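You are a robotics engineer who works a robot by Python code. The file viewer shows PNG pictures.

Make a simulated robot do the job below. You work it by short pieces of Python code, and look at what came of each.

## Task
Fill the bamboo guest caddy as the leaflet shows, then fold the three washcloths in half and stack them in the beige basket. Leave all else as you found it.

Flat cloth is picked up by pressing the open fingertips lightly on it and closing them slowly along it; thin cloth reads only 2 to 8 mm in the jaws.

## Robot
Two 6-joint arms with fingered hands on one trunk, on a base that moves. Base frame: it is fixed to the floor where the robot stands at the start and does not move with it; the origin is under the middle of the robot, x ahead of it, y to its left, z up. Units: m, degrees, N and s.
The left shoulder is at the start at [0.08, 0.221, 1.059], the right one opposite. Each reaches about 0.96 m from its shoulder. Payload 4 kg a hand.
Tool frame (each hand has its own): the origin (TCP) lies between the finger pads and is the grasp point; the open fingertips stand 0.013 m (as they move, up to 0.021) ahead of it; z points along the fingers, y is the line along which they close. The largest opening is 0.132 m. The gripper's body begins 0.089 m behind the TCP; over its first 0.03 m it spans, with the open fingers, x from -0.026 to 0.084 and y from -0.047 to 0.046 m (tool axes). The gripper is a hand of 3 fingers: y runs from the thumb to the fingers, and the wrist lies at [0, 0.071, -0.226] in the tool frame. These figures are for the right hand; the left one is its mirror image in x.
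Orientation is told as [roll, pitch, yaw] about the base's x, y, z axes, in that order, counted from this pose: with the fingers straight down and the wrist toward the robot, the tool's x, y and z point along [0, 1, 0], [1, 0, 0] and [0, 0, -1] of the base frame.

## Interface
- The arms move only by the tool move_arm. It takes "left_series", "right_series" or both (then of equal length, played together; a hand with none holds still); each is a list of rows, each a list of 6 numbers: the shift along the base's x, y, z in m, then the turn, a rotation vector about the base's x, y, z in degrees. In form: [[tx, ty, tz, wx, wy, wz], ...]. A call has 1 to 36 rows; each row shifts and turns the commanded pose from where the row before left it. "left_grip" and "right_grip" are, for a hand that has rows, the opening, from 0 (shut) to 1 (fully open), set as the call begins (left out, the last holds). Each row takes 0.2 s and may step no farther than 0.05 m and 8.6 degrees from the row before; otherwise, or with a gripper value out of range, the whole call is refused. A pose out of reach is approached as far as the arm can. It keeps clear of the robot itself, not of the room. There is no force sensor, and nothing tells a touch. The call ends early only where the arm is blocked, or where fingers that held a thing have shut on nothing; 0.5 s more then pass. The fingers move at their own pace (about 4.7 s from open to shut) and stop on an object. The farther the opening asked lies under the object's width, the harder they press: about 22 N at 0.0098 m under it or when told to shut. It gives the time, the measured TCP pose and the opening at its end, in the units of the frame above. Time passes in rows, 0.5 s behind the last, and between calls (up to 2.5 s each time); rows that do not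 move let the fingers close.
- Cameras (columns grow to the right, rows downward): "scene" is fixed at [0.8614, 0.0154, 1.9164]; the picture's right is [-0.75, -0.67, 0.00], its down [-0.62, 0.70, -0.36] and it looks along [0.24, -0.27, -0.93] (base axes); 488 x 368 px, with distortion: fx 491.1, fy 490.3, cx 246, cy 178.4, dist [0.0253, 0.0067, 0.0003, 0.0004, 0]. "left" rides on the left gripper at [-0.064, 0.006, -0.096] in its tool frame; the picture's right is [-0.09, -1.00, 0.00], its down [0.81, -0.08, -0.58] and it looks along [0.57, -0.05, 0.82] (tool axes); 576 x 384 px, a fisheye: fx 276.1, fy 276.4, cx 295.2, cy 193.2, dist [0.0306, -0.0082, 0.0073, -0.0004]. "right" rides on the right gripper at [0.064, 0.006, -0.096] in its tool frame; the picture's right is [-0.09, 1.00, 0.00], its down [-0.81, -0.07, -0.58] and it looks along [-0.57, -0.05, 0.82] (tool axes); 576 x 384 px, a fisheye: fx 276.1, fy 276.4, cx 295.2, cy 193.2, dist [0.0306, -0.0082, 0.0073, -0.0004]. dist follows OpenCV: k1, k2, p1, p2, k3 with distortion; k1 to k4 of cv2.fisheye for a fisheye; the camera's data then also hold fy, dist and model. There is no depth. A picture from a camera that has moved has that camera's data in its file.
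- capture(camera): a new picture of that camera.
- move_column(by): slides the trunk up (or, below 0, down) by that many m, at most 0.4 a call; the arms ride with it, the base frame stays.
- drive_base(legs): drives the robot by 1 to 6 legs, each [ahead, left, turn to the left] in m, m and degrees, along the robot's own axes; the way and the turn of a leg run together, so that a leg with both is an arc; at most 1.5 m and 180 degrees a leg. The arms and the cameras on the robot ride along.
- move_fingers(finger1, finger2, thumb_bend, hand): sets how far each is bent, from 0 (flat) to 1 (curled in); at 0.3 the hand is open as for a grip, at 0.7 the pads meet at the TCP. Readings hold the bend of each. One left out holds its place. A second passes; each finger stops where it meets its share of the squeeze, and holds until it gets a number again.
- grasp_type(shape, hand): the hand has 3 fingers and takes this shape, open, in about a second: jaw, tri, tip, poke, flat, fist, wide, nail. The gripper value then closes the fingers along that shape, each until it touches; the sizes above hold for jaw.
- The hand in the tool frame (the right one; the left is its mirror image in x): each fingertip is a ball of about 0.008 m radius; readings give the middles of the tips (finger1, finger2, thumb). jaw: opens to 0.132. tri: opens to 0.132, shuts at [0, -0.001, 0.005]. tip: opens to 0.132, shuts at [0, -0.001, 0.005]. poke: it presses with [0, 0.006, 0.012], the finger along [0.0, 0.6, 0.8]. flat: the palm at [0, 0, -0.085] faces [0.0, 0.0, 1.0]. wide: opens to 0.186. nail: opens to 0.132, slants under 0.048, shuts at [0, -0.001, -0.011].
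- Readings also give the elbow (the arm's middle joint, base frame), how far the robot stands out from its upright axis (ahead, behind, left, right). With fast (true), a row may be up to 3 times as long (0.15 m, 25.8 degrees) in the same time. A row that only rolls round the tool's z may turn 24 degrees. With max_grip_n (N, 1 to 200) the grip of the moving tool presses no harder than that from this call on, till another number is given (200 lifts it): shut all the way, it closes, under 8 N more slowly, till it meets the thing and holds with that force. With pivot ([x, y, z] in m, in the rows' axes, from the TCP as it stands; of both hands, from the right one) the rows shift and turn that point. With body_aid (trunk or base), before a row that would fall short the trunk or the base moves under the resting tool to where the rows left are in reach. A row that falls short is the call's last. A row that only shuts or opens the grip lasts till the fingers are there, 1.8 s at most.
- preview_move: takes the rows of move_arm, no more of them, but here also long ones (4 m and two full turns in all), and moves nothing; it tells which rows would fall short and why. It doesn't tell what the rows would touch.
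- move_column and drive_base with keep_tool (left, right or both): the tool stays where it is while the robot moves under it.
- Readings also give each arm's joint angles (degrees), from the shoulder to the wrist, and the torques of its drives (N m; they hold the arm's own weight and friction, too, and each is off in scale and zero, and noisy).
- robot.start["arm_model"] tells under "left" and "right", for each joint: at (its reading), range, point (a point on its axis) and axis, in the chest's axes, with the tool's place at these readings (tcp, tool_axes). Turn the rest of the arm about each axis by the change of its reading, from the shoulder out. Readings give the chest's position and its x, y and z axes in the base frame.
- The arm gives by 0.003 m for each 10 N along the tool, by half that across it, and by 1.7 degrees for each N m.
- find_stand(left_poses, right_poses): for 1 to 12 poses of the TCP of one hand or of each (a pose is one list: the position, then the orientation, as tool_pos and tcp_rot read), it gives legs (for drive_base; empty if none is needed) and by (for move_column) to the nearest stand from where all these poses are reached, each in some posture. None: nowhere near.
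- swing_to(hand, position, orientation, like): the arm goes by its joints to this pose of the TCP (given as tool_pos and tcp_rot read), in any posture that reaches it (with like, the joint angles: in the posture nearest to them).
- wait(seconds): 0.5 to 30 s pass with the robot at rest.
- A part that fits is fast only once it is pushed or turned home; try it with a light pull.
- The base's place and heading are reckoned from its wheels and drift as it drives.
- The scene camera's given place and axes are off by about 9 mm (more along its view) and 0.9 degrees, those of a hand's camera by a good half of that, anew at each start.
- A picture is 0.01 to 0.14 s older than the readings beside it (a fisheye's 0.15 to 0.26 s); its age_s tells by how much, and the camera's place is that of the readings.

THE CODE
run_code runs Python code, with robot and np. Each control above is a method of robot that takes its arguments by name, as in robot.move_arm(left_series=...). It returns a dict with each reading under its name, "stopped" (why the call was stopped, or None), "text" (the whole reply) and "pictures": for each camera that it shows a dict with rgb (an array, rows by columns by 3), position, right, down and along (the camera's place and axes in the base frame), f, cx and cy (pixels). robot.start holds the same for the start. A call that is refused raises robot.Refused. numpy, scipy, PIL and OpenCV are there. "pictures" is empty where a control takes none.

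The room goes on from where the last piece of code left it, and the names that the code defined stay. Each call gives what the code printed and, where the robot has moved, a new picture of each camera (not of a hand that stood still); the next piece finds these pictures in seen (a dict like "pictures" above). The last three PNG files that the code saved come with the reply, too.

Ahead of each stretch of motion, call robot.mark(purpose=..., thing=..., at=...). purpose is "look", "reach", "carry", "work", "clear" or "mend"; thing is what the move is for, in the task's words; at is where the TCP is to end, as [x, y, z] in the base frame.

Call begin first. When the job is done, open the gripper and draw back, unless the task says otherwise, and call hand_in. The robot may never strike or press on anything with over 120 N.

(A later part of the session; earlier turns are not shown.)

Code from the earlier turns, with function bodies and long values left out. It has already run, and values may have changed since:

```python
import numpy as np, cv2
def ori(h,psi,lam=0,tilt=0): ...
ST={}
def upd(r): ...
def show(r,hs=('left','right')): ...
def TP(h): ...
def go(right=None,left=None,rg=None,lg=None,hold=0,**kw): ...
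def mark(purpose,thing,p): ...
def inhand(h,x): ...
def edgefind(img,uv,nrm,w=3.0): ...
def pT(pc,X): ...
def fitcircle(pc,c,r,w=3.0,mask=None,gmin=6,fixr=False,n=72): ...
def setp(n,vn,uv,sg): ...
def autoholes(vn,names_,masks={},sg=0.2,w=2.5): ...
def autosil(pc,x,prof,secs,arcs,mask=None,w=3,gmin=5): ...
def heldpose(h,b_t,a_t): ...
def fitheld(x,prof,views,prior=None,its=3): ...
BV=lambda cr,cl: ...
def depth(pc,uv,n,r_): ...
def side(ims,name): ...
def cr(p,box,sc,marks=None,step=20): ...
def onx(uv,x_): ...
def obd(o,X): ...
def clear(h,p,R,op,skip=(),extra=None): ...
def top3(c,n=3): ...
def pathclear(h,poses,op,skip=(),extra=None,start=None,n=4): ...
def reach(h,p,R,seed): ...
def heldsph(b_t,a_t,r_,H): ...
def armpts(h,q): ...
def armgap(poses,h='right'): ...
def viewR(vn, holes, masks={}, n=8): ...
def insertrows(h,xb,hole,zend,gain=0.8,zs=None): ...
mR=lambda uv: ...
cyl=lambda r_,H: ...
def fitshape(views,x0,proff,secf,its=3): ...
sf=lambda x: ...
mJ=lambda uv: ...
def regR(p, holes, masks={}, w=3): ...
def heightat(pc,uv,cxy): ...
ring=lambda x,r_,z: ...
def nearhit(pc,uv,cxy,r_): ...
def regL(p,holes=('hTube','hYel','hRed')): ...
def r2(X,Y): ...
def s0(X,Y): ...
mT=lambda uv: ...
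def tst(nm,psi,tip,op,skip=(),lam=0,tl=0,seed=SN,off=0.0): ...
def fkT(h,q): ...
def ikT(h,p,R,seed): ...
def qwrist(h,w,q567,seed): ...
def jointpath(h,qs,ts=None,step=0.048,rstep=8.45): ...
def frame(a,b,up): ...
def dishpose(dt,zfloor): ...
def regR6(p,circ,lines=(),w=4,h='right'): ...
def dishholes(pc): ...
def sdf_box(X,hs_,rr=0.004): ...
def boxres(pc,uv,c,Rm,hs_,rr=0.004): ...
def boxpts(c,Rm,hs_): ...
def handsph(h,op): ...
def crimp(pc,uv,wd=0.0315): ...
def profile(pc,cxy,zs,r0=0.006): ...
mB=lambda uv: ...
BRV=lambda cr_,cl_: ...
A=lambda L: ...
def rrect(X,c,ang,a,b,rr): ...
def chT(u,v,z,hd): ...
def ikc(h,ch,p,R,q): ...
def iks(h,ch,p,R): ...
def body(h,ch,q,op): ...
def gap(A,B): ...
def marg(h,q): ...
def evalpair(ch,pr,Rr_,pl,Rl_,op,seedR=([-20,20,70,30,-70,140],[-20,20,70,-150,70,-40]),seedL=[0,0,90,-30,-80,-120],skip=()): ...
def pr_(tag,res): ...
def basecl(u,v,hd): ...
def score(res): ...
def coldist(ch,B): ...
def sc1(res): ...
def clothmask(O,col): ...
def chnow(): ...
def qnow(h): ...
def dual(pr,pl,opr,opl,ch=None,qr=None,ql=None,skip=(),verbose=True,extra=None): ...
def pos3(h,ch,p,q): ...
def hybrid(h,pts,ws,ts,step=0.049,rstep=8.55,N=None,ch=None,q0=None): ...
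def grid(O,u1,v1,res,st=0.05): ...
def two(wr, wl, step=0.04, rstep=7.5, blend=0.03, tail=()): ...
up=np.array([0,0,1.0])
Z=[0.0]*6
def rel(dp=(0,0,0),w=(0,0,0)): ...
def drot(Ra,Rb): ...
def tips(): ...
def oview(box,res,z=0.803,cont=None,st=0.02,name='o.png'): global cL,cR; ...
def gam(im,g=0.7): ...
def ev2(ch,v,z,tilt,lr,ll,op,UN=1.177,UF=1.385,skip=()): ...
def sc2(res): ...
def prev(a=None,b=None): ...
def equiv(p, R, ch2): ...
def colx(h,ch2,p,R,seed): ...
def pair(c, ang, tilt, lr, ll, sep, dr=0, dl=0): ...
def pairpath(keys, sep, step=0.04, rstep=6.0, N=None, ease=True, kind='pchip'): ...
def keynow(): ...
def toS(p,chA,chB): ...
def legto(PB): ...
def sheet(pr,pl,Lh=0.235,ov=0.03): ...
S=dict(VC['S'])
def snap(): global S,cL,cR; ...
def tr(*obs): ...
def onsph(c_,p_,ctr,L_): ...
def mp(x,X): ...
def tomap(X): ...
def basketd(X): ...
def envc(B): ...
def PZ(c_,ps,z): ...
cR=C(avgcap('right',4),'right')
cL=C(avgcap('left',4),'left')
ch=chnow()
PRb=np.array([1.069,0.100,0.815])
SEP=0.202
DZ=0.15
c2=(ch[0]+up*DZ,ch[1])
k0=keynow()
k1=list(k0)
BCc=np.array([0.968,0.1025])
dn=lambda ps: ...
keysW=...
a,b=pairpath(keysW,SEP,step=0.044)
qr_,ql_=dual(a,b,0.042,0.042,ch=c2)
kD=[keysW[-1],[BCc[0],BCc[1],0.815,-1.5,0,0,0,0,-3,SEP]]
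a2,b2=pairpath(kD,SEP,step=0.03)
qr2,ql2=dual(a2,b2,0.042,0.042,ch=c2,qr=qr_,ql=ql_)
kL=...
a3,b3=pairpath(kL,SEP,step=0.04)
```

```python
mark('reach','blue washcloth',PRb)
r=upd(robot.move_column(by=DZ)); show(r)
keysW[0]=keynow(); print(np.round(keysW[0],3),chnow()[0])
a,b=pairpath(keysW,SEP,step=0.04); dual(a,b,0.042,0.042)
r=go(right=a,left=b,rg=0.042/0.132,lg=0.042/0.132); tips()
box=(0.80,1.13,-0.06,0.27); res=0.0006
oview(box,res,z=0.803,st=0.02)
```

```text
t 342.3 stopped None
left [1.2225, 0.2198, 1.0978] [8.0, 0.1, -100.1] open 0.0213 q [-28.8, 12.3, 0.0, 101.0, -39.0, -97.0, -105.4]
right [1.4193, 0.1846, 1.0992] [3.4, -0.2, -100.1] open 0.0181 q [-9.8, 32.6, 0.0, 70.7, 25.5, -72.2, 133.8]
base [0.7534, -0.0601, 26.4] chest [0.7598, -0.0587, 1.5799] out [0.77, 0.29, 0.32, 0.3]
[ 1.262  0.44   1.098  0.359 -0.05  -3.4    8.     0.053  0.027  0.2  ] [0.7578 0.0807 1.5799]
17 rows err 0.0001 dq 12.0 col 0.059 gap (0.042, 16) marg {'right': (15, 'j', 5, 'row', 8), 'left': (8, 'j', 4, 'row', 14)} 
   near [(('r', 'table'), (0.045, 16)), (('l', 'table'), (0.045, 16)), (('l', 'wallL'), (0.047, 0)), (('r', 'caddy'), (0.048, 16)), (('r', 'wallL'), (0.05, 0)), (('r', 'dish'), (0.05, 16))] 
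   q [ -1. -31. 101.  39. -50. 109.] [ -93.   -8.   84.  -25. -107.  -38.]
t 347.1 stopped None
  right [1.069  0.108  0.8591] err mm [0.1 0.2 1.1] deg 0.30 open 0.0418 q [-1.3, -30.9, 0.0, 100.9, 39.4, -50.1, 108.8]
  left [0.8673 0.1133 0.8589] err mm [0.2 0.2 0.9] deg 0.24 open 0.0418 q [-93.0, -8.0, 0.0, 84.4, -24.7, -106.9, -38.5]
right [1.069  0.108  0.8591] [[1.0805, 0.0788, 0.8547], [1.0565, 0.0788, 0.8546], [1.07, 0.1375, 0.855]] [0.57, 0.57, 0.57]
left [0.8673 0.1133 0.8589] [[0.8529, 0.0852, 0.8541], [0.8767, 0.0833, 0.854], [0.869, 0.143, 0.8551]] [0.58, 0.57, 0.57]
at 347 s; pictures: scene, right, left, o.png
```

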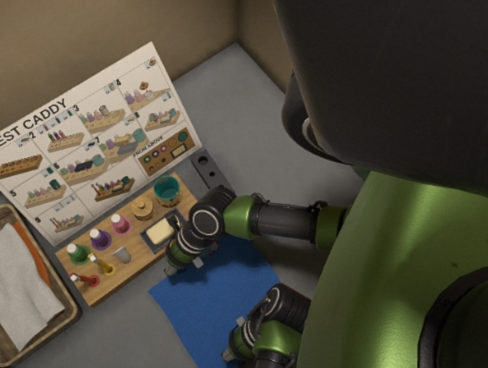

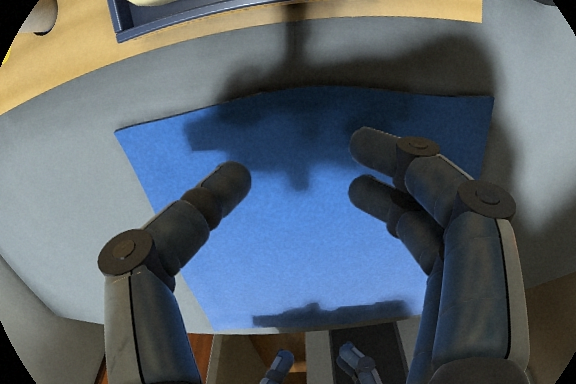

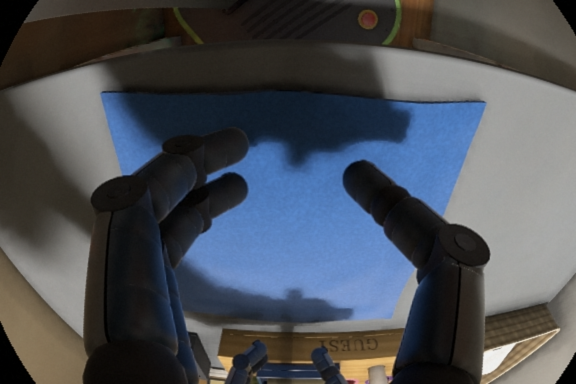

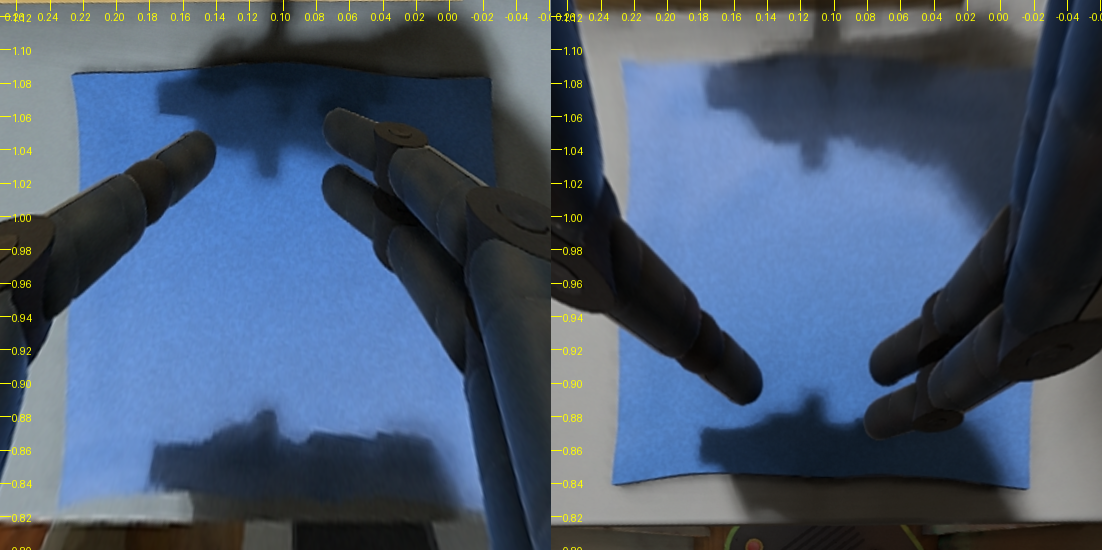

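```python
PR=np.array([1.0680,0.0990,0.8144]); PL=np.array([0.8675,0.1060,0.8161]); RR=ori('right',-92); RL=ori('left',-93,0,-0.3)
a,b=two([(PR+up*0.022,RR),(PR+up*0.006,RR)],[(PL+up*0.022,RL),(PL+up*0.006,RL)],step=0.022,blend=0.012)
a+=[(PR+up*0.002,RR),(PR,RR)]; b+=[(PL+up*0.002,RL),(PL,RL)]
dual(a,b,0.042,0.042)
tq0={h:np.array(ST[h+'_joint torques']) for h in('right','left')}
mark('reach','blue washcloth',PR)
r=go(right=a,left=b); tips()
for h in('right','left'): print(h,tq0[h],r[h+'_joint torques'])
```

```text
4 rows err 0.0000 dq 6.0 col 0.050 gap (0.036, 0) marg {'right': (36, 'j', 1, 'row', 0), 'left': (10, 'j', 4, 'row', 0)} 
   near [(('r', 'table'), (0.002, 3)), (('l', 'table'), (0.003, 3)), (('r', 'soap'), (0.034, 3)), (('r', 'caddy'), (0.046, 2)), (('r', 'dish'), (0.046, 3)), (('r', 'tum'), (0.059, 3))] 
   q [  2. -28.  91.  46. -46.  99.] [ -93.   -3.   72.  -23. -101.  -35.]
t 348.3 stopped None
  right [1.0683 0.099  0.8158] err mm [0.3 0.  1.4] deg 0.33 open 0.0424 q [2.4, -28.8, 0.0, 91.2, 45.9, -45.9, 98.6]
  left [0.8675 0.1054 0.8174] err mm [ 0.  -0.6  1.3] deg 0.37 open 0.0422 q [-93.3, -3.5, 0.0, 72.1, -23.0, -101.1, -34.5]
right [1.0683 0.099  0.8158] [[1.0793, 0.0697, 0.8109], [1.0553, 0.0702, 0.8107], [1.0699, 0.1286, 0.8123]] [0.57, 0.57, 0.57]
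left [0.8675 0.1054 0.8174] [[0.8536, 0.077, 0.8126], [0.8778, 0.0757, 0.8126], [0.8687, 0.1351, 0.8139]] [0.58, 0.57, 0.57]
right [ 0.63 -1.59  0.09  7.95  0.38  0.07  0.03] [0.0, -2.05, 0.21, 5.82, 0.26, 0.11, 0.12]
left [-1.86  4.77 -1.53  8.32 -0.49 -0.1  -0.14] [-1.78, 4.07, -1.65, 6.42, -0.05, -0.01, -0.23]
at 348 s; pictures: scene, right, left
```

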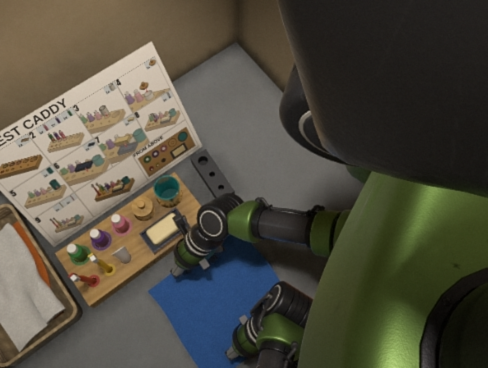

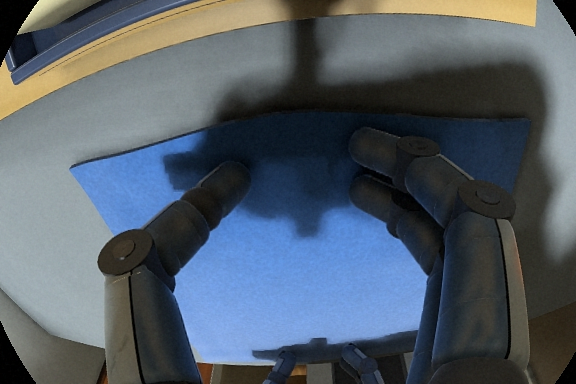

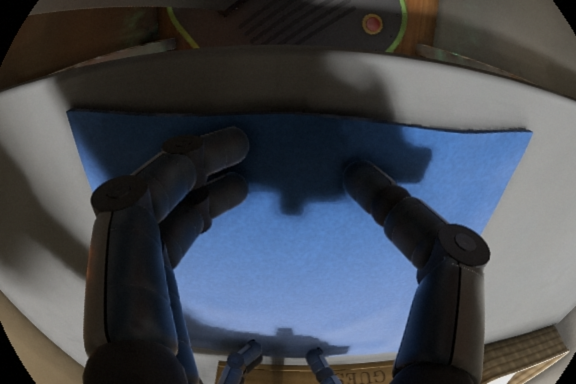

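```python
mark('work','blue washcloth',PR)
r=upd(robot.move_arm(right_series=[rel((0,0,0.0002))]+[Z]*7,left_series=[rel((0,0,0.0001))]+[Z]*7,right_grip=0,left_grip=0)); show(r); tips()
oview(box,res,z=0.803,st=0.02)
side([gam(cr(cR,(220,70,400,260),4,step=20),0.6),gam(cr(cL,(200,70,380,260),4,step=20),0.6)],'c.png')
```

```text
t 352.0 stopped None
left [0.8721, -0.0559, 0.8175] [0.2, -0.6, -103.8] open 0.0038 q [-93.3, -3.5, 0.0, 72.2, -22.9, -101.0, -34.5]
right [1.0679, -0.0981, 0.8151] [0.0, 0.0, -102.8] open 0.0097 q [2.3, -28.8, 0.0, 91.1, 45.8, -45.8, 98.7]
base [0.7534, -0.0601, 26.4] chest [0.7563, -0.0615, 1.5799] out [0.34, 0.29, 0.3, 0.3]
right [1.0679 0.0982 0.8151] [[1.0796, 0.0783, 0.811], [1.0547, 0.0789, 0.811], [1.0676, 0.0951, 0.8149]] [0.63, 0.63, 0.71]
left [0.8677 0.104  0.8175] [[0.8556, 0.0915, 0.8128], [0.8782, 0.0857, 0.8126], [0.8672, 0.107, 0.8142]] [0.67, 0.65, 0.7]
at 352 s; pictures: scene, right, left, o.png, c.png
```

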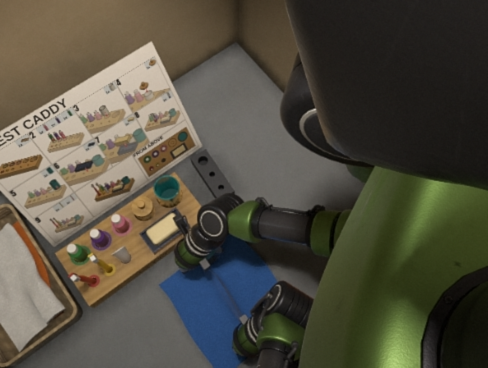

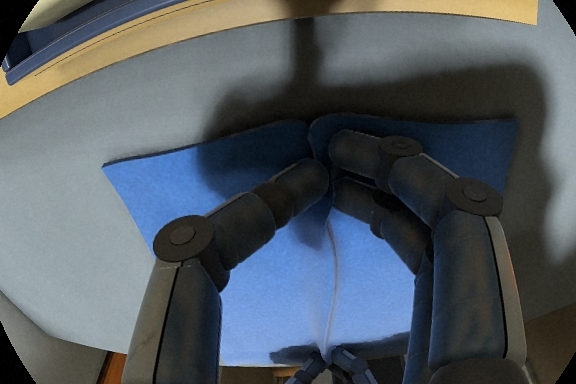

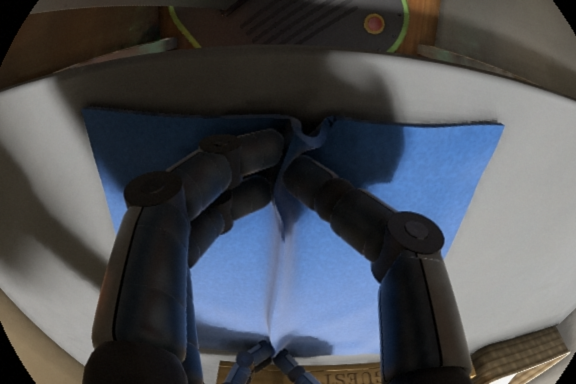

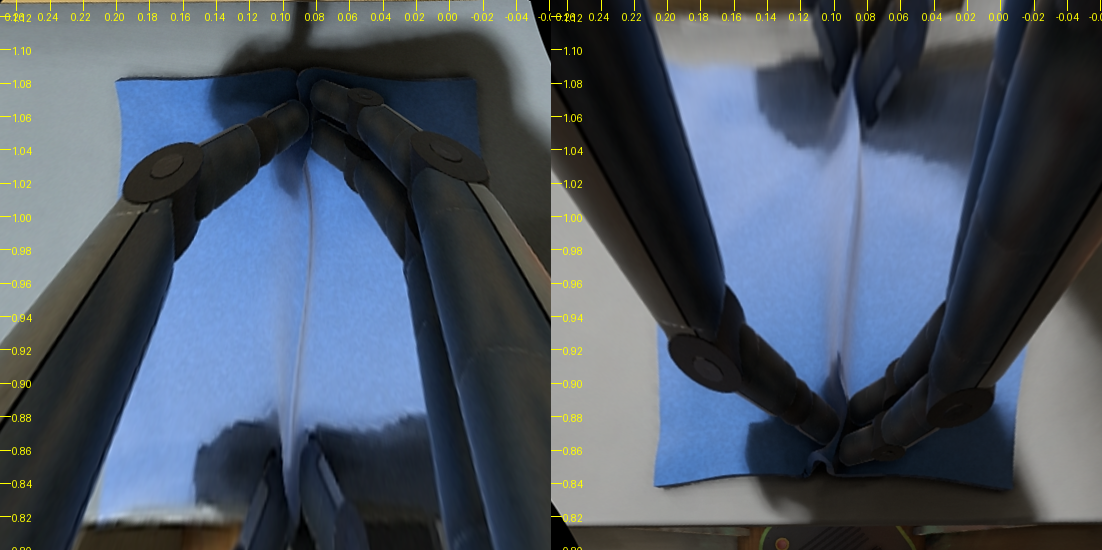

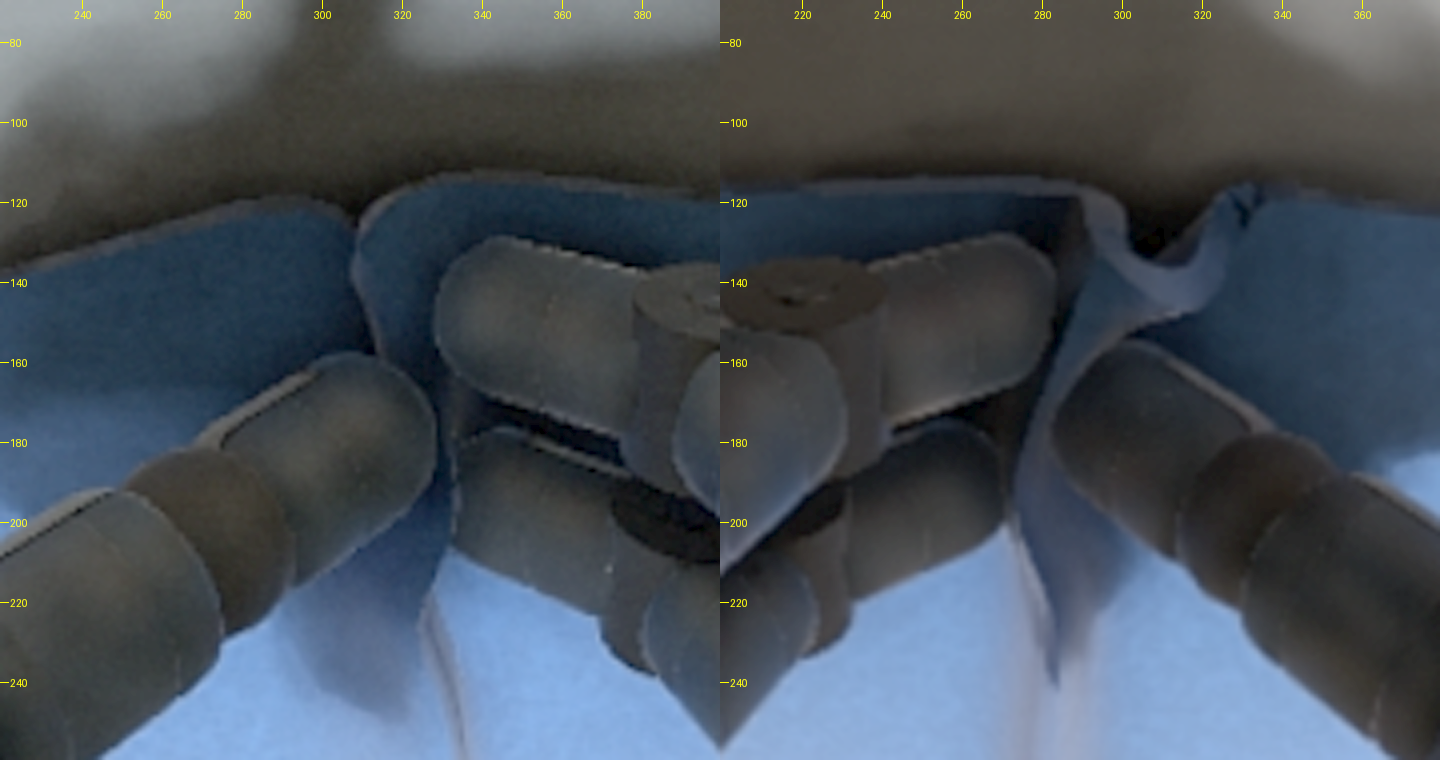

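```python
import inspect
snap()
print(keynow())
from PIL import Image
Image.fromarray(cR['rgb']).resize((1152,768),Image.LANCZOS).save('r.png')
Image.fromarray(cL['rgb']).resize((1152,768),Image.LANCZOS).save('l.png')
```

```text
[np.float64(0.9677893957999313), np.float64(0.10105783184495853), np.float64(0.8163), np.float64(-1.662685649113348), np.float64(-0.30000182621034444), np.float64(0.0), np.float64(0.19998903285860703), np.float64(-0.6373144791012404), np.float64(-1.6352199778264251), np.float64(0.2002959809881367)]
at 352 s; pictures: r.png, l.png
```

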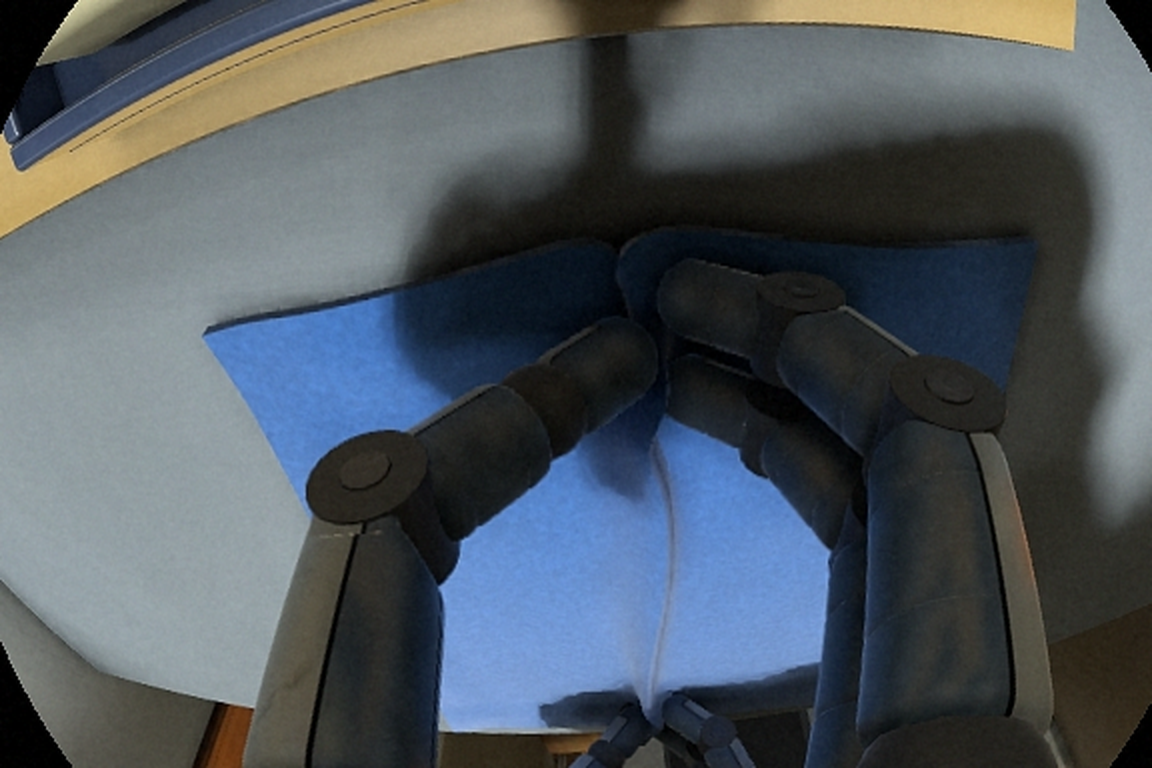

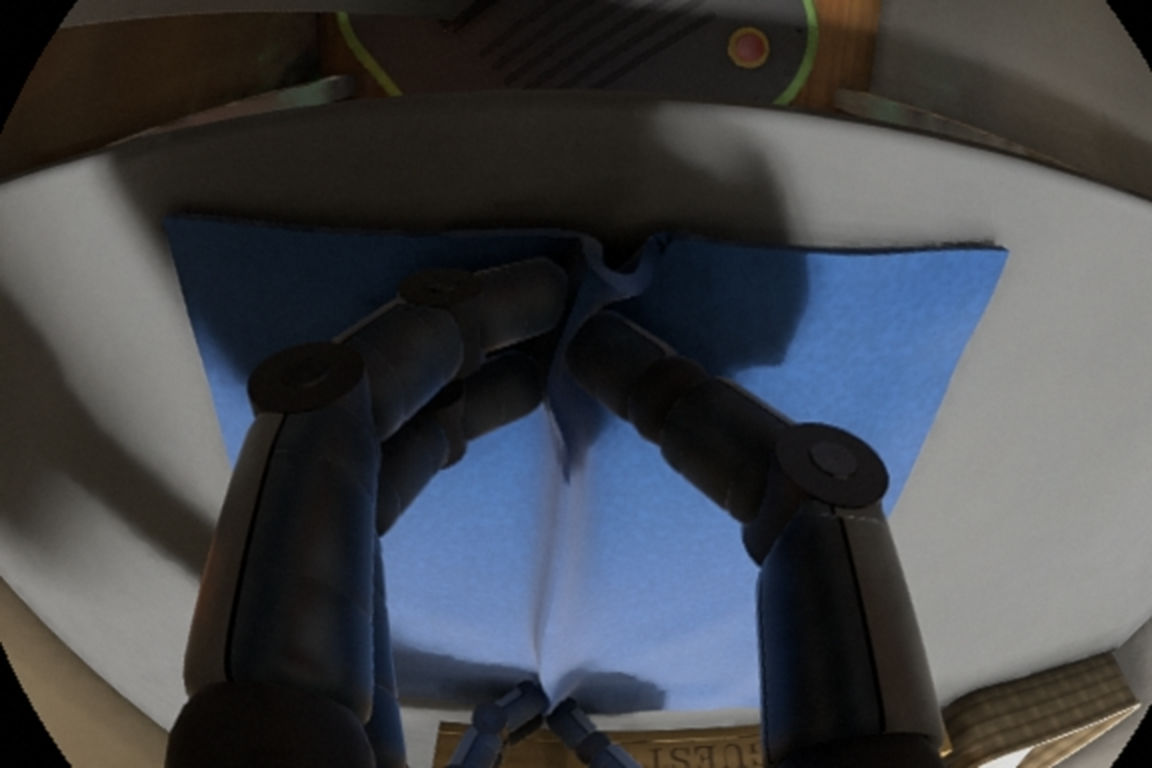

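```python
k0=keynow()
keys=[k0,[0.968,0.103,0.828,-1.6,-1,0,0.6,-0.4,-2,0.1995],[0.968,0.11,0.86,-1.5,-3,0,2,0,-3,0.198]]
a,b=pairpath(keys,0.198,step=0.01,rstep=4.5)
print(len(a)); 
for x,y in zip(a,b): print(x[0].round(4),y[0].round(4))
dual(a,b,0.005,0.005); prev(a,b)
```

```text
7
[1.0679 0.0986 0.8189] [0.8678 0.1043 0.8189]
[1.0678 0.0997 0.8251] [0.8682 0.1053 0.8251]
[1.0675 0.1014 0.8339] [0.8685 0.1069 0.8339]
[1.0673 0.1032 0.8426] [0.8687 0.1086 0.8426]
[1.0671 0.1052 0.8513] [0.8689 0.1105 0.8513]
[1.067  0.1067 0.8574] [0.869  0.1119 0.8574]
[1.067  0.1074 0.86  ] [0.869  0.1126 0.86  ]
7 rows err 0.0002 dq 3.0 col 0.052 gap (0.041, 1) marg {'right': (36, 'j', 1, 'row', 6), 'left': (10, 'j', 4, 'row', 6)} 
   near [(('r', 'table'), (0.006, 0)), (('l', 'table'), (0.006, 0)), (('r', 'soap'), (0.039, 0)), (('r', 'caddy'), (0.046, 0)), (('r', 'dish'), (0.05, 0)), (('r', 'tum'), (0.061, 0))] 
   q [ -4. -30. 101.  35. -50. 114.] [ -92.   -9.   86.  -24. -105.  -39.]
every row is in reach
at 352 s; pictures: scene
```

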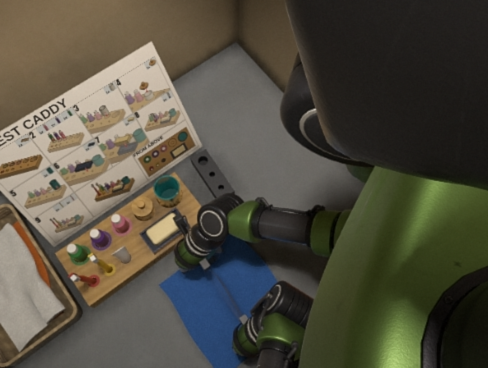

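```python
mark('work','blue washcloth',np.array([1.067,0.107,0.86]))
r=go(right=a,left=b,rg=0,lg=0)
print({k:v for k,v in r.items() if 'bend' in k})
```

```text
t 354.0 stopped None
  right [1.0669 0.1079 0.8591] err mm [-0.1  0.5 -0.9] deg 0.46 open 0.0091 q [-3.6, -30.6, 0.0, 101.1, 36.4, -49.9, 112.9]
  left [0.8689 0.1144 0.8588] err mm [-0.1  1.8 -1.2] deg 0.46 open 0.0034 q [-92.4, -9.3, 0.0, 85.8, -24.5, -105.0, -38.4]
{'left_bend': [0.67, 0.65, 0.7], 'right_bend': [0.63, 0.63, 0.71]}
at 354 s; pictures: scene, right, left
```

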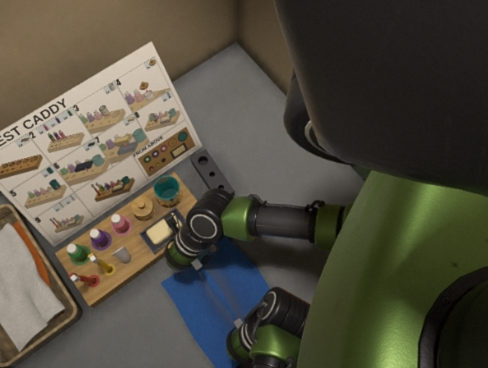

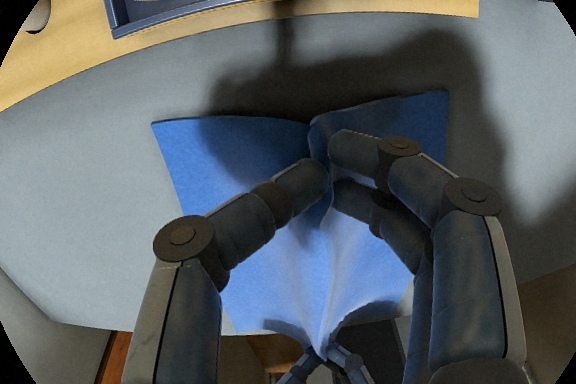

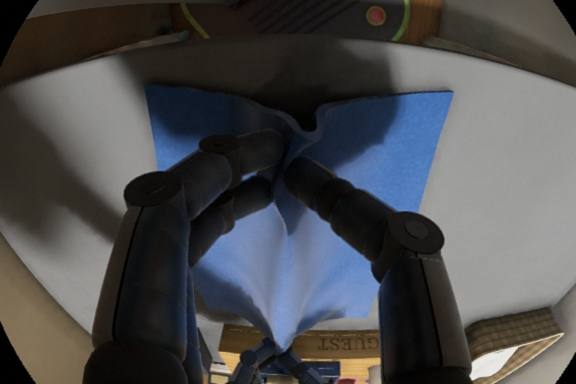

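```python
k0=keynow()
keys=[k0,[0.968,0.15,0.935,-1.5,-7,0,5,0,-3,0.197],[0.972,0.29,1.03,-1,-4,-1,7,0,-2,0.197],[1.03,0.425,1.125,-0.5,8,-1,8,0,0,0.197],[1.12,0.46,1.155,0,17,-2,8,0,0,0.197]]
a,b=pairpath(keys,0.197,step=0.024,rstep=4.5)
print(len(a))
dual(a,b,0.005,0.005); prev(a,b)
for x,y in zip(a,b): print(x[0].round(3),y[0].round(3))
```

```text
25
25 rows err 0.0001 dq 7.5 col 0.069 gap (0.048, 0) marg {'right': (12, 'j', 5, 'row', 13), 'left': (6, 'j', 4, 'row', 5)} 
   near [(('l', 'wallL'), (0.047, 24)), (('r', 'wallL'), (0.05, 24)), (('r', 'caddy'), (0.052, 0)), (('r', 'dish'), (0.052, 0)), (('r', 'table'), (0.052, 0)), (('l', 'table'), (0.053, 0))] 
   q [-18.  16. 101.  30. -68. 146.] [ -32.   -6.  127.  -57.  -99. -112.]
every row is in reach
[1.067 0.11  0.866] [0.869 0.117 0.866]
[1.067 0.116 0.881] [0.869 0.122 0.881]
[1.067 0.126 0.902] [0.869 0.132 0.902]
[1.066 0.138 0.922] [0.869 0.143 0.922]
[1.066 0.152 0.941] [0.87  0.157 0.941]
[1.067 0.169 0.957] [0.87  0.174 0.957]
[1.067 0.188 0.97 ] [0.87  0.193 0.97 ]
[1.067 0.208 0.983] [0.871 0.212 0.983]
[1.068 0.228 0.994] [0.871 0.232 0.994]
[1.069 0.249 1.006] [0.872 0.253 1.006]
[1.07  0.269 1.018] [0.873 0.273 1.018]
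[1.07  0.289 1.03 ] [0.874 0.292 1.03 ]
[1.073 0.308 1.043] [0.876 0.311 1.043]
[1.077 0.327 1.056] [0.88  0.33  1.056]
[1.083 0.345 1.069] [0.886 0.348 1.069]
[1.09  0.364 1.082] [0.893 0.367 1.082]
[1.098 0.382 1.094] [0.901 0.384 1.094]
[1.108 0.399 1.106] [0.911 0.401 1.106]
[1.12  0.415 1.118] [0.923 0.417 1.118]
[1.135 0.429 1.129] [0.938 0.431 1.129]
[1.154 0.44  1.138] [0.957 0.441 1.138]
[1.174 0.449 1.145] [0.977 0.449 1.145]
[1.196 0.455 1.15 ] [0.999 0.455 1.15 ]
[1.212 0.459 1.154] [1.015 0.459 1.154]
[1.219 0.46  1.155] [1.022 0.46  1.155]
at 354 s; pictures: scene
```

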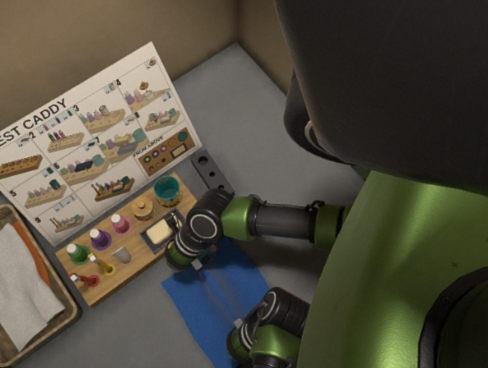

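```python
mark('carry','blue washcloth',np.array([1.219,0.46,1.155]))
r=go(right=a,left=b)
print({k:v for k,v in r.items() if 'bend' in k})
```

```text
t 360.4 stopped None
  right [1.2189 0.4608 1.1548] err mm [ 0.4  0.8 -0.2] deg 0.54 open 0.0084 q [-18.8, 15.2, 0.0, 102.1, 29.1, -67.9, 146.3]
  left [1.0206 0.4602 1.1549] err mm [-0.9  0.2 -0.1] deg 0.19 open 0.0034 q [-32.7, -6.6, 0.0, 128.0, -57.3, -99.5, -111.9]
{'left_bend': [0.67, 0.65, 0.7], 'right_bend': [0.64, 0.64, 0.7]}
at 360 s; pictures: scene, right, left
```

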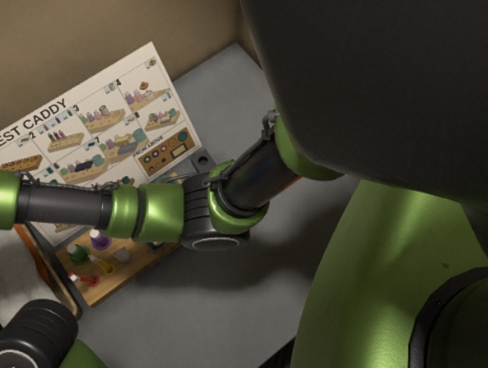

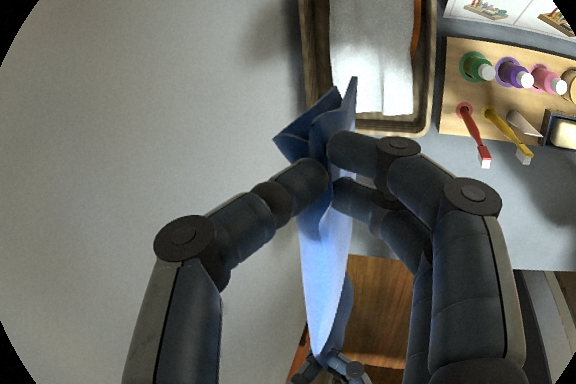

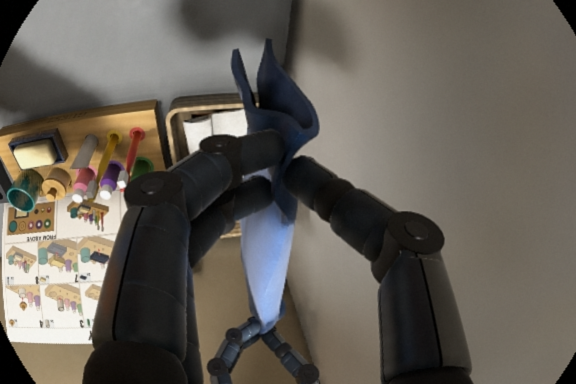

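```python
snap()
Image.fromarray(cR['rgb'][40:300,200:440]).resize((960,1040),Image.LANCZOS).save('r.png')
Image.fromarray(cL['rgb'][10:270,170:410]).resize((960,1040),Image.LANCZOS).save('l.png')
print(chnow())
ch=chnow(); print(type(ch))
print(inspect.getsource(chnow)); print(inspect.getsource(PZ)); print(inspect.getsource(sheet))
```

```text
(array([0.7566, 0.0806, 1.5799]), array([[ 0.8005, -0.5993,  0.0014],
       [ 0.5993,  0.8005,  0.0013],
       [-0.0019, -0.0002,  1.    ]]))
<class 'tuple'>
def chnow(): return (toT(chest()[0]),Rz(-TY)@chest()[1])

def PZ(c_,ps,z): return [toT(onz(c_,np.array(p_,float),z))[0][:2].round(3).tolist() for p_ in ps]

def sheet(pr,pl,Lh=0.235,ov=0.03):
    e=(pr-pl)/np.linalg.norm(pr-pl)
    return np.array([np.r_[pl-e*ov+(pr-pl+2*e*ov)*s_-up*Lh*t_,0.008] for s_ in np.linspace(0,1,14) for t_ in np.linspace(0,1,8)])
at 361 s; pictures: r.png, l.png
```

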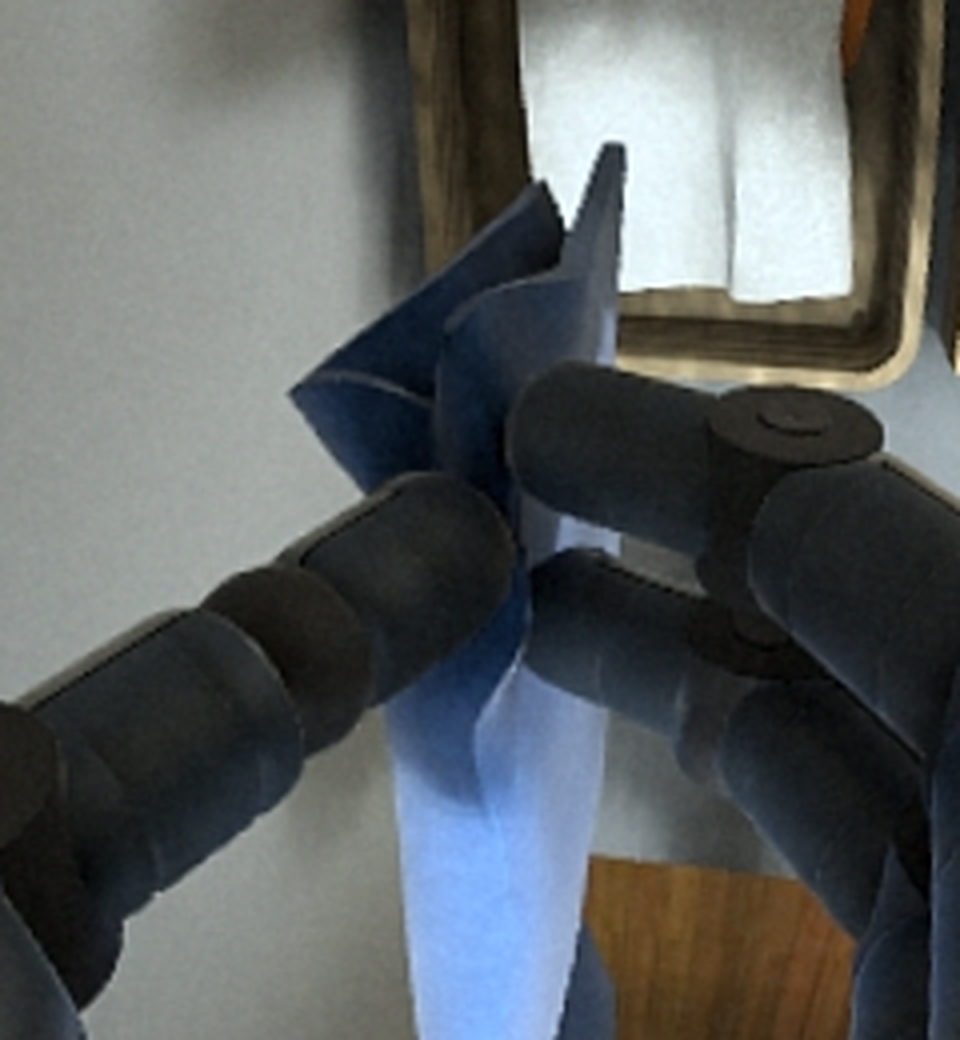

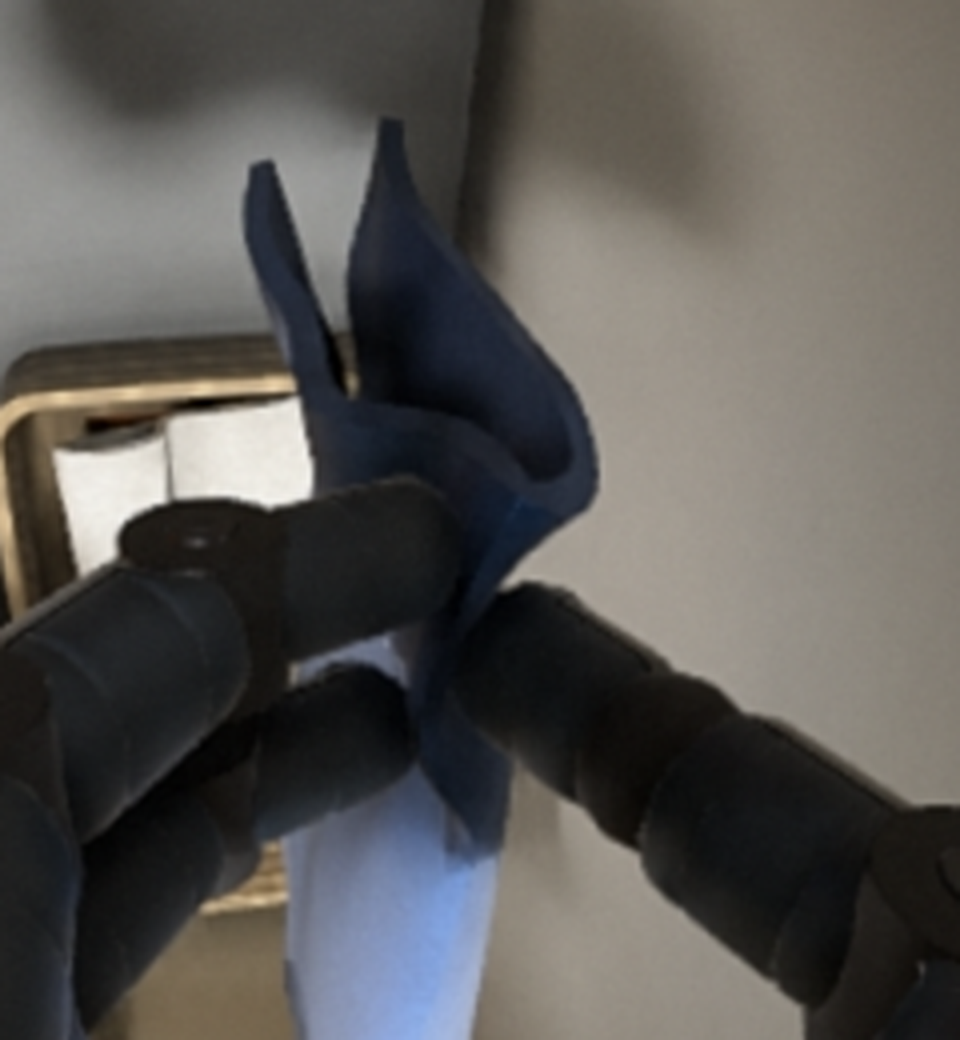

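```python
r=upd(robot.move_column(by=-0.15))
print(r['stopped'],chnow()[0],keynow())
UW=1.280
keys=[keynow(),[1.21,0.472,1.005,0.6,20,-2,9,0,0,0.197],[UW,0.478,0.988,0.6,22,-2,10,0,0,0.197],[UW,0.484,0.967,0.6,24,-2,10,0,0,0.197],[UW,0.502,0.958,0.6,26,-2,10,0,0,0.197]]
a,b=pairpath(keys,0.197,step=0.02,rstep=4.5)
print(len(a))
dual(a,b,0.005,0.005); prev(a,b)
for x,y in zip(a,b): print(x[0].round(3),y[0].round(3))
```

```text
None [0.7569 0.0807 1.4303] [np.float64(1.119878745106498), np.float64(0.46079779324416864), np.float64(1.006), np.float64(0.18997167545420865), np.float64(16.837228114742324), np.float64(-2.1060596528716635), np.float64(7.851918728189899), np.float64(-0.6261281847842655), np.float64(-0.2611968955384575), np.float64(0.19779362982664514)]
13
13 rows err 0.0001 dq 4.2 col 0.131 gap (0.037, 10) marg {'right': (27, 'j', 5, 'row', 0), 'left': (16, 'j', 4, 'row', 1)} 
   near [(('l', 'wallL'), (0.018, 12)), (('r', 'wallL'), (0.019, 12)), (('r', 'back'), (0.027, 11)), (('r', 'leaf'), (0.045, 12)), (('l', 'rb2'), (0.087, 12)), (('r', 'basket'), (0.091, 12))] 
   q [ -6.  32.  63.  55. -55. 114.] [-33.  14.  91. -65. -89. -96.]
every row is in reach
[1.224 0.462 1.006] [1.027 0.461 1.006]
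[1.237 0.464 1.006] [1.04  0.463 1.006]
[1.256 0.467 1.006] [1.059 0.465 1.006]
[1.274 0.469 1.006] [1.077 0.467 1.006]
[1.293 0.471 1.005] [1.096 0.469 1.005]
[1.312 0.473 1.005] [1.115 0.471 1.005]
[1.331 0.475 1.003] [1.134 0.473 1.003]
[1.35  0.476 1.001] [1.153 0.473 1.001]
[1.368 0.477 0.996] [1.171 0.475 0.996]
[1.378 0.48  0.983] [1.182 0.478 0.983]
[1.378 0.486 0.966] [1.182 0.484 0.966]
[1.378 0.498 0.959] [1.182 0.495 0.959]
[1.378 0.503 0.958] [1.182 0.501 0.958]
at 363 s; pictures: scene, right, left
```

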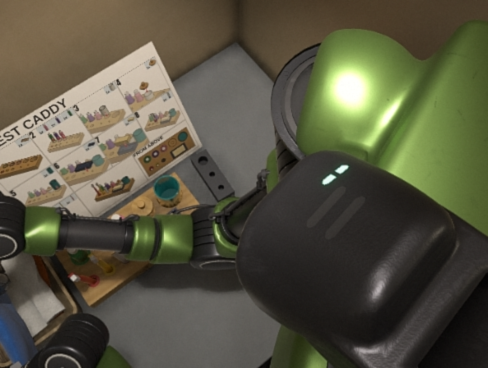

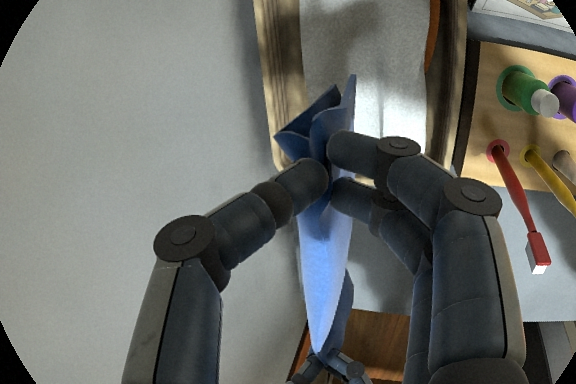

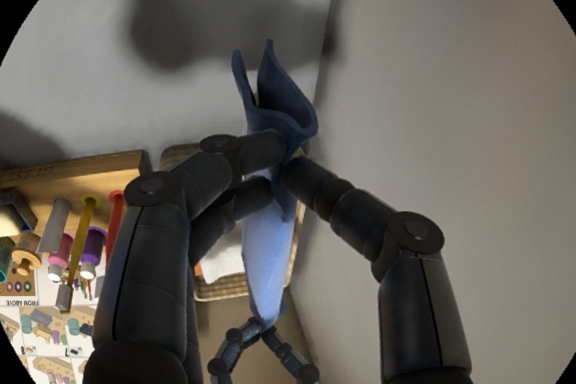

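```python
snap()
for z in (0.88,0.89,0.90):
    print(z,'R',PZ(cR,[(335,86),(353,75)],z),'L',PZ(cL,[(235,50),(268,40)],z))
print(TP('right')[0],TP('left')[0])
print(tips())
Image.fromarray(cR['rgb'][200:384,240:424]).resize((920,920),Image.LANCZOS).save('r.png')
Image.fromarray(cL['rgb'][180:364,180:364]).resize((920,920),Image.LANCZOS).save('l.png')
Image.fromarray(S['rgb'][200:368,0:168]).resize((840,840),Image.LANCZOS).save('s.png')
```

```text
0.88 R [[1.23, 0.467], [1.239, 0.452]] L [[0.999, 0.446], [0.991, 0.47]]
0.89 R [[1.232, 0.465], [1.241, 0.451]] L [[0.996, 0.445], [0.989, 0.468]]
0.9 R [[1.234, 0.463], [1.242, 0.45]] L [[0.994, 0.444], [0.987, 0.466]]
[1.2188 0.4611 1.006 ] [1.021  0.4605 1.006 ]
right [1.2188 0.4611 1.006 ] [[1.2311, 0.4447, 0.9967], [1.2072, 0.4438, 0.9962], [1.2184, 0.4584, 1.0039]] [0.64, 0.64, 0.7]
left [1.021  0.4605 1.006 ] [[1.0108, 0.4493, 0.9961], [1.0337, 0.4469, 0.9986], [1.0206, 0.4643, 1.0036]] [0.67, 0.65, 0.7]
None
at 363 s; pictures: r.png, l.png, s.png
```

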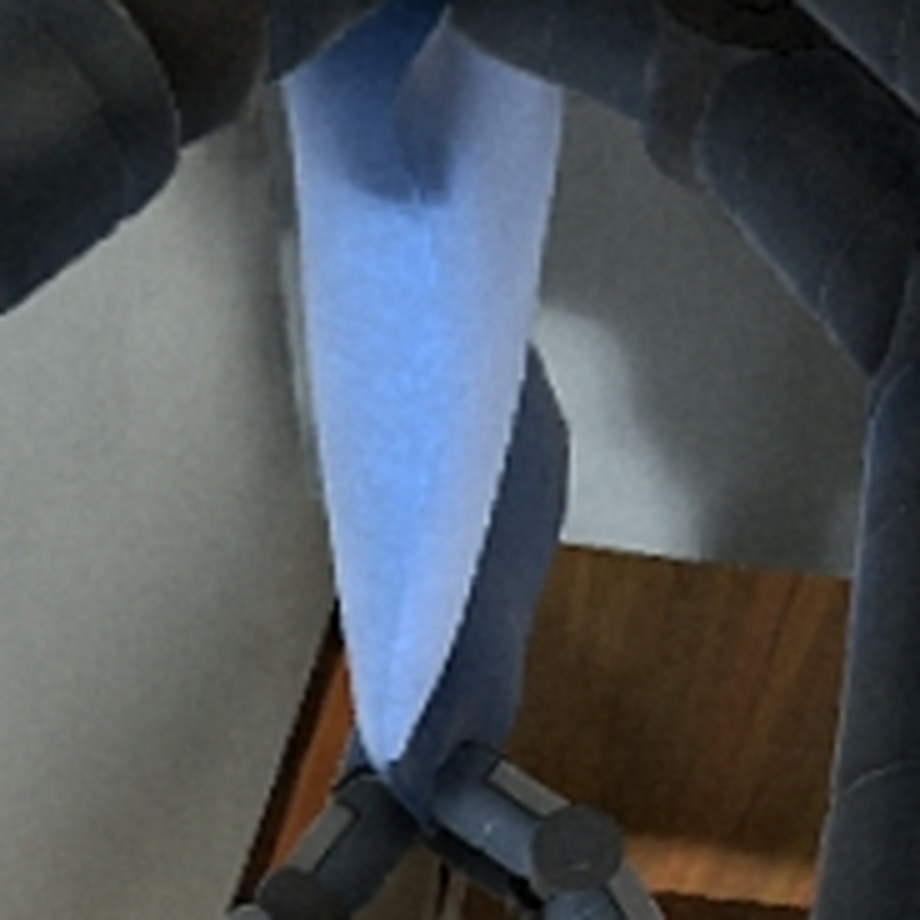

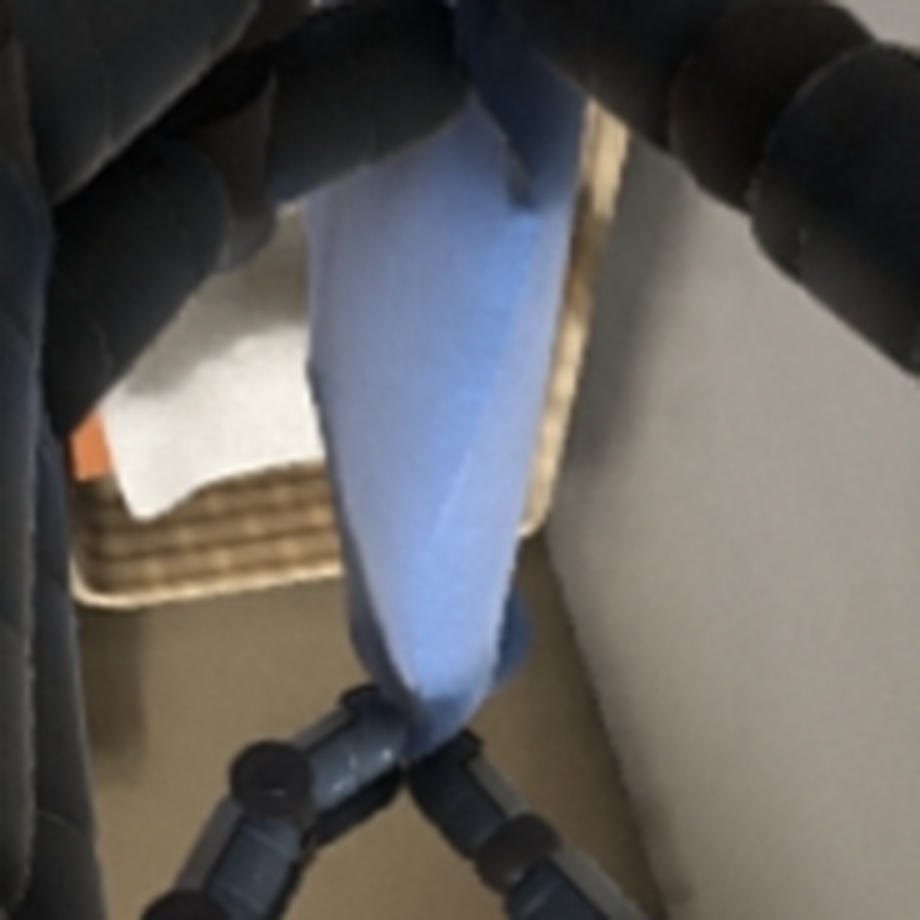

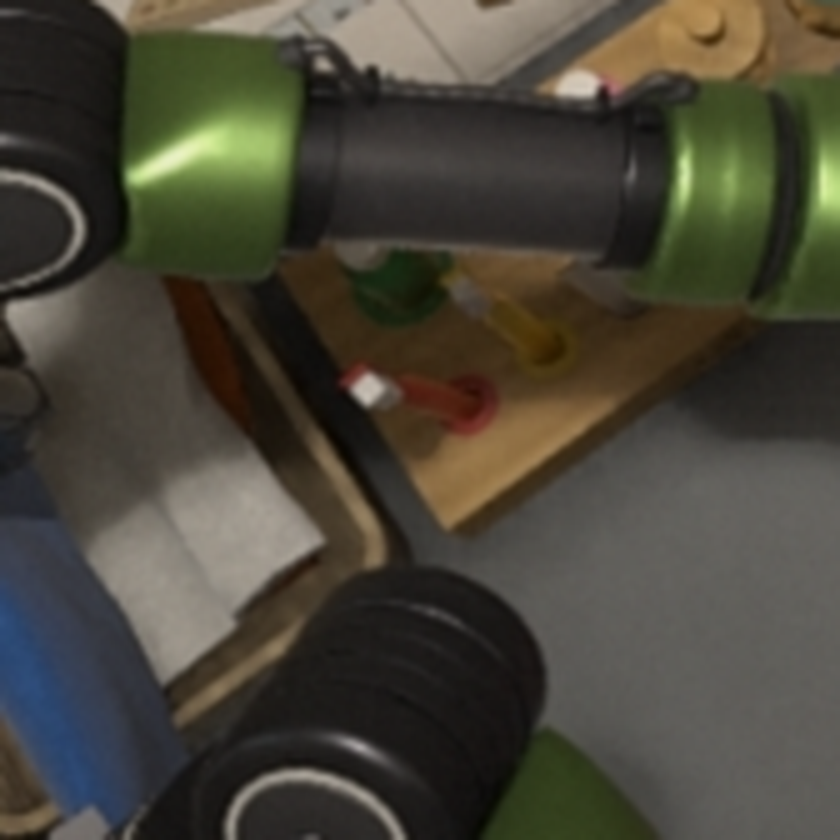

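```python
keys=[keynow(),[1.21,0.472,1.005,0.6,20,-2,9,0,0,0.197],[UW,0.480,0.988,0.6,22,-2,10,0,0,0.197],[UW,0.491,0.970,0.6,24.5,-2,10,0,0,0.197],[UW,0.505,0.960,0.6,27,-2,10,0,0,0.197]]
a,b=pairpath(keys,0.197,step=0.018,rstep=4.5)
dual(a,b,0.005,0.005)
mark('carry','blue washcloth',a[-1][0])
r=go(right=a,left=b)
print({k:v for k,v in r.items() if 'bend' in k})
```

```text
14 rows err 0.0002 dq 4.1 col 0.131 gap (0.038, 11) marg {'right': (27, 'j', 5, 'row', 0), 'left': (16, 'j', 4, 'row', 1)} 
   near [(('l', 'wallL'), (0.015, 13)), (('r', 'wallL'), (0.017, 13)), (('r', 'back'), (0.027, 11)), (('r', 'leaf'), (0.045, 13)), (('l', 'rb2'), (0.086, 13)), (('r', 'basket'), (0.092, 13))] 
   q [ -6.  32.  63.  56. -54. 114.] [-33.  14.  90. -66. -89. -96.]
t 366.5 stopped None
  right [1.3787 0.5053 0.9595] err mm [ 0.2 -0.7 -0.5] deg 0.35 open 0.0082 q [-5.9, 31.7, 0.0, 64.5, 55.9, -54.7, 114.2]
  left [1.1819 0.5031 0.9591] err mm [ 0.4 -0.9 -0.9] deg 0.34 open 0.0034 q [-32.7, 13.7, 0.0, 91.4, -66.0, -88.7, -95.9]
{'left_bend': [0.67, 0.65, 0.7], 'right_bend': [0.64, 0.64, 0.7]}
at 367 s; pictures: scene, right, left
```

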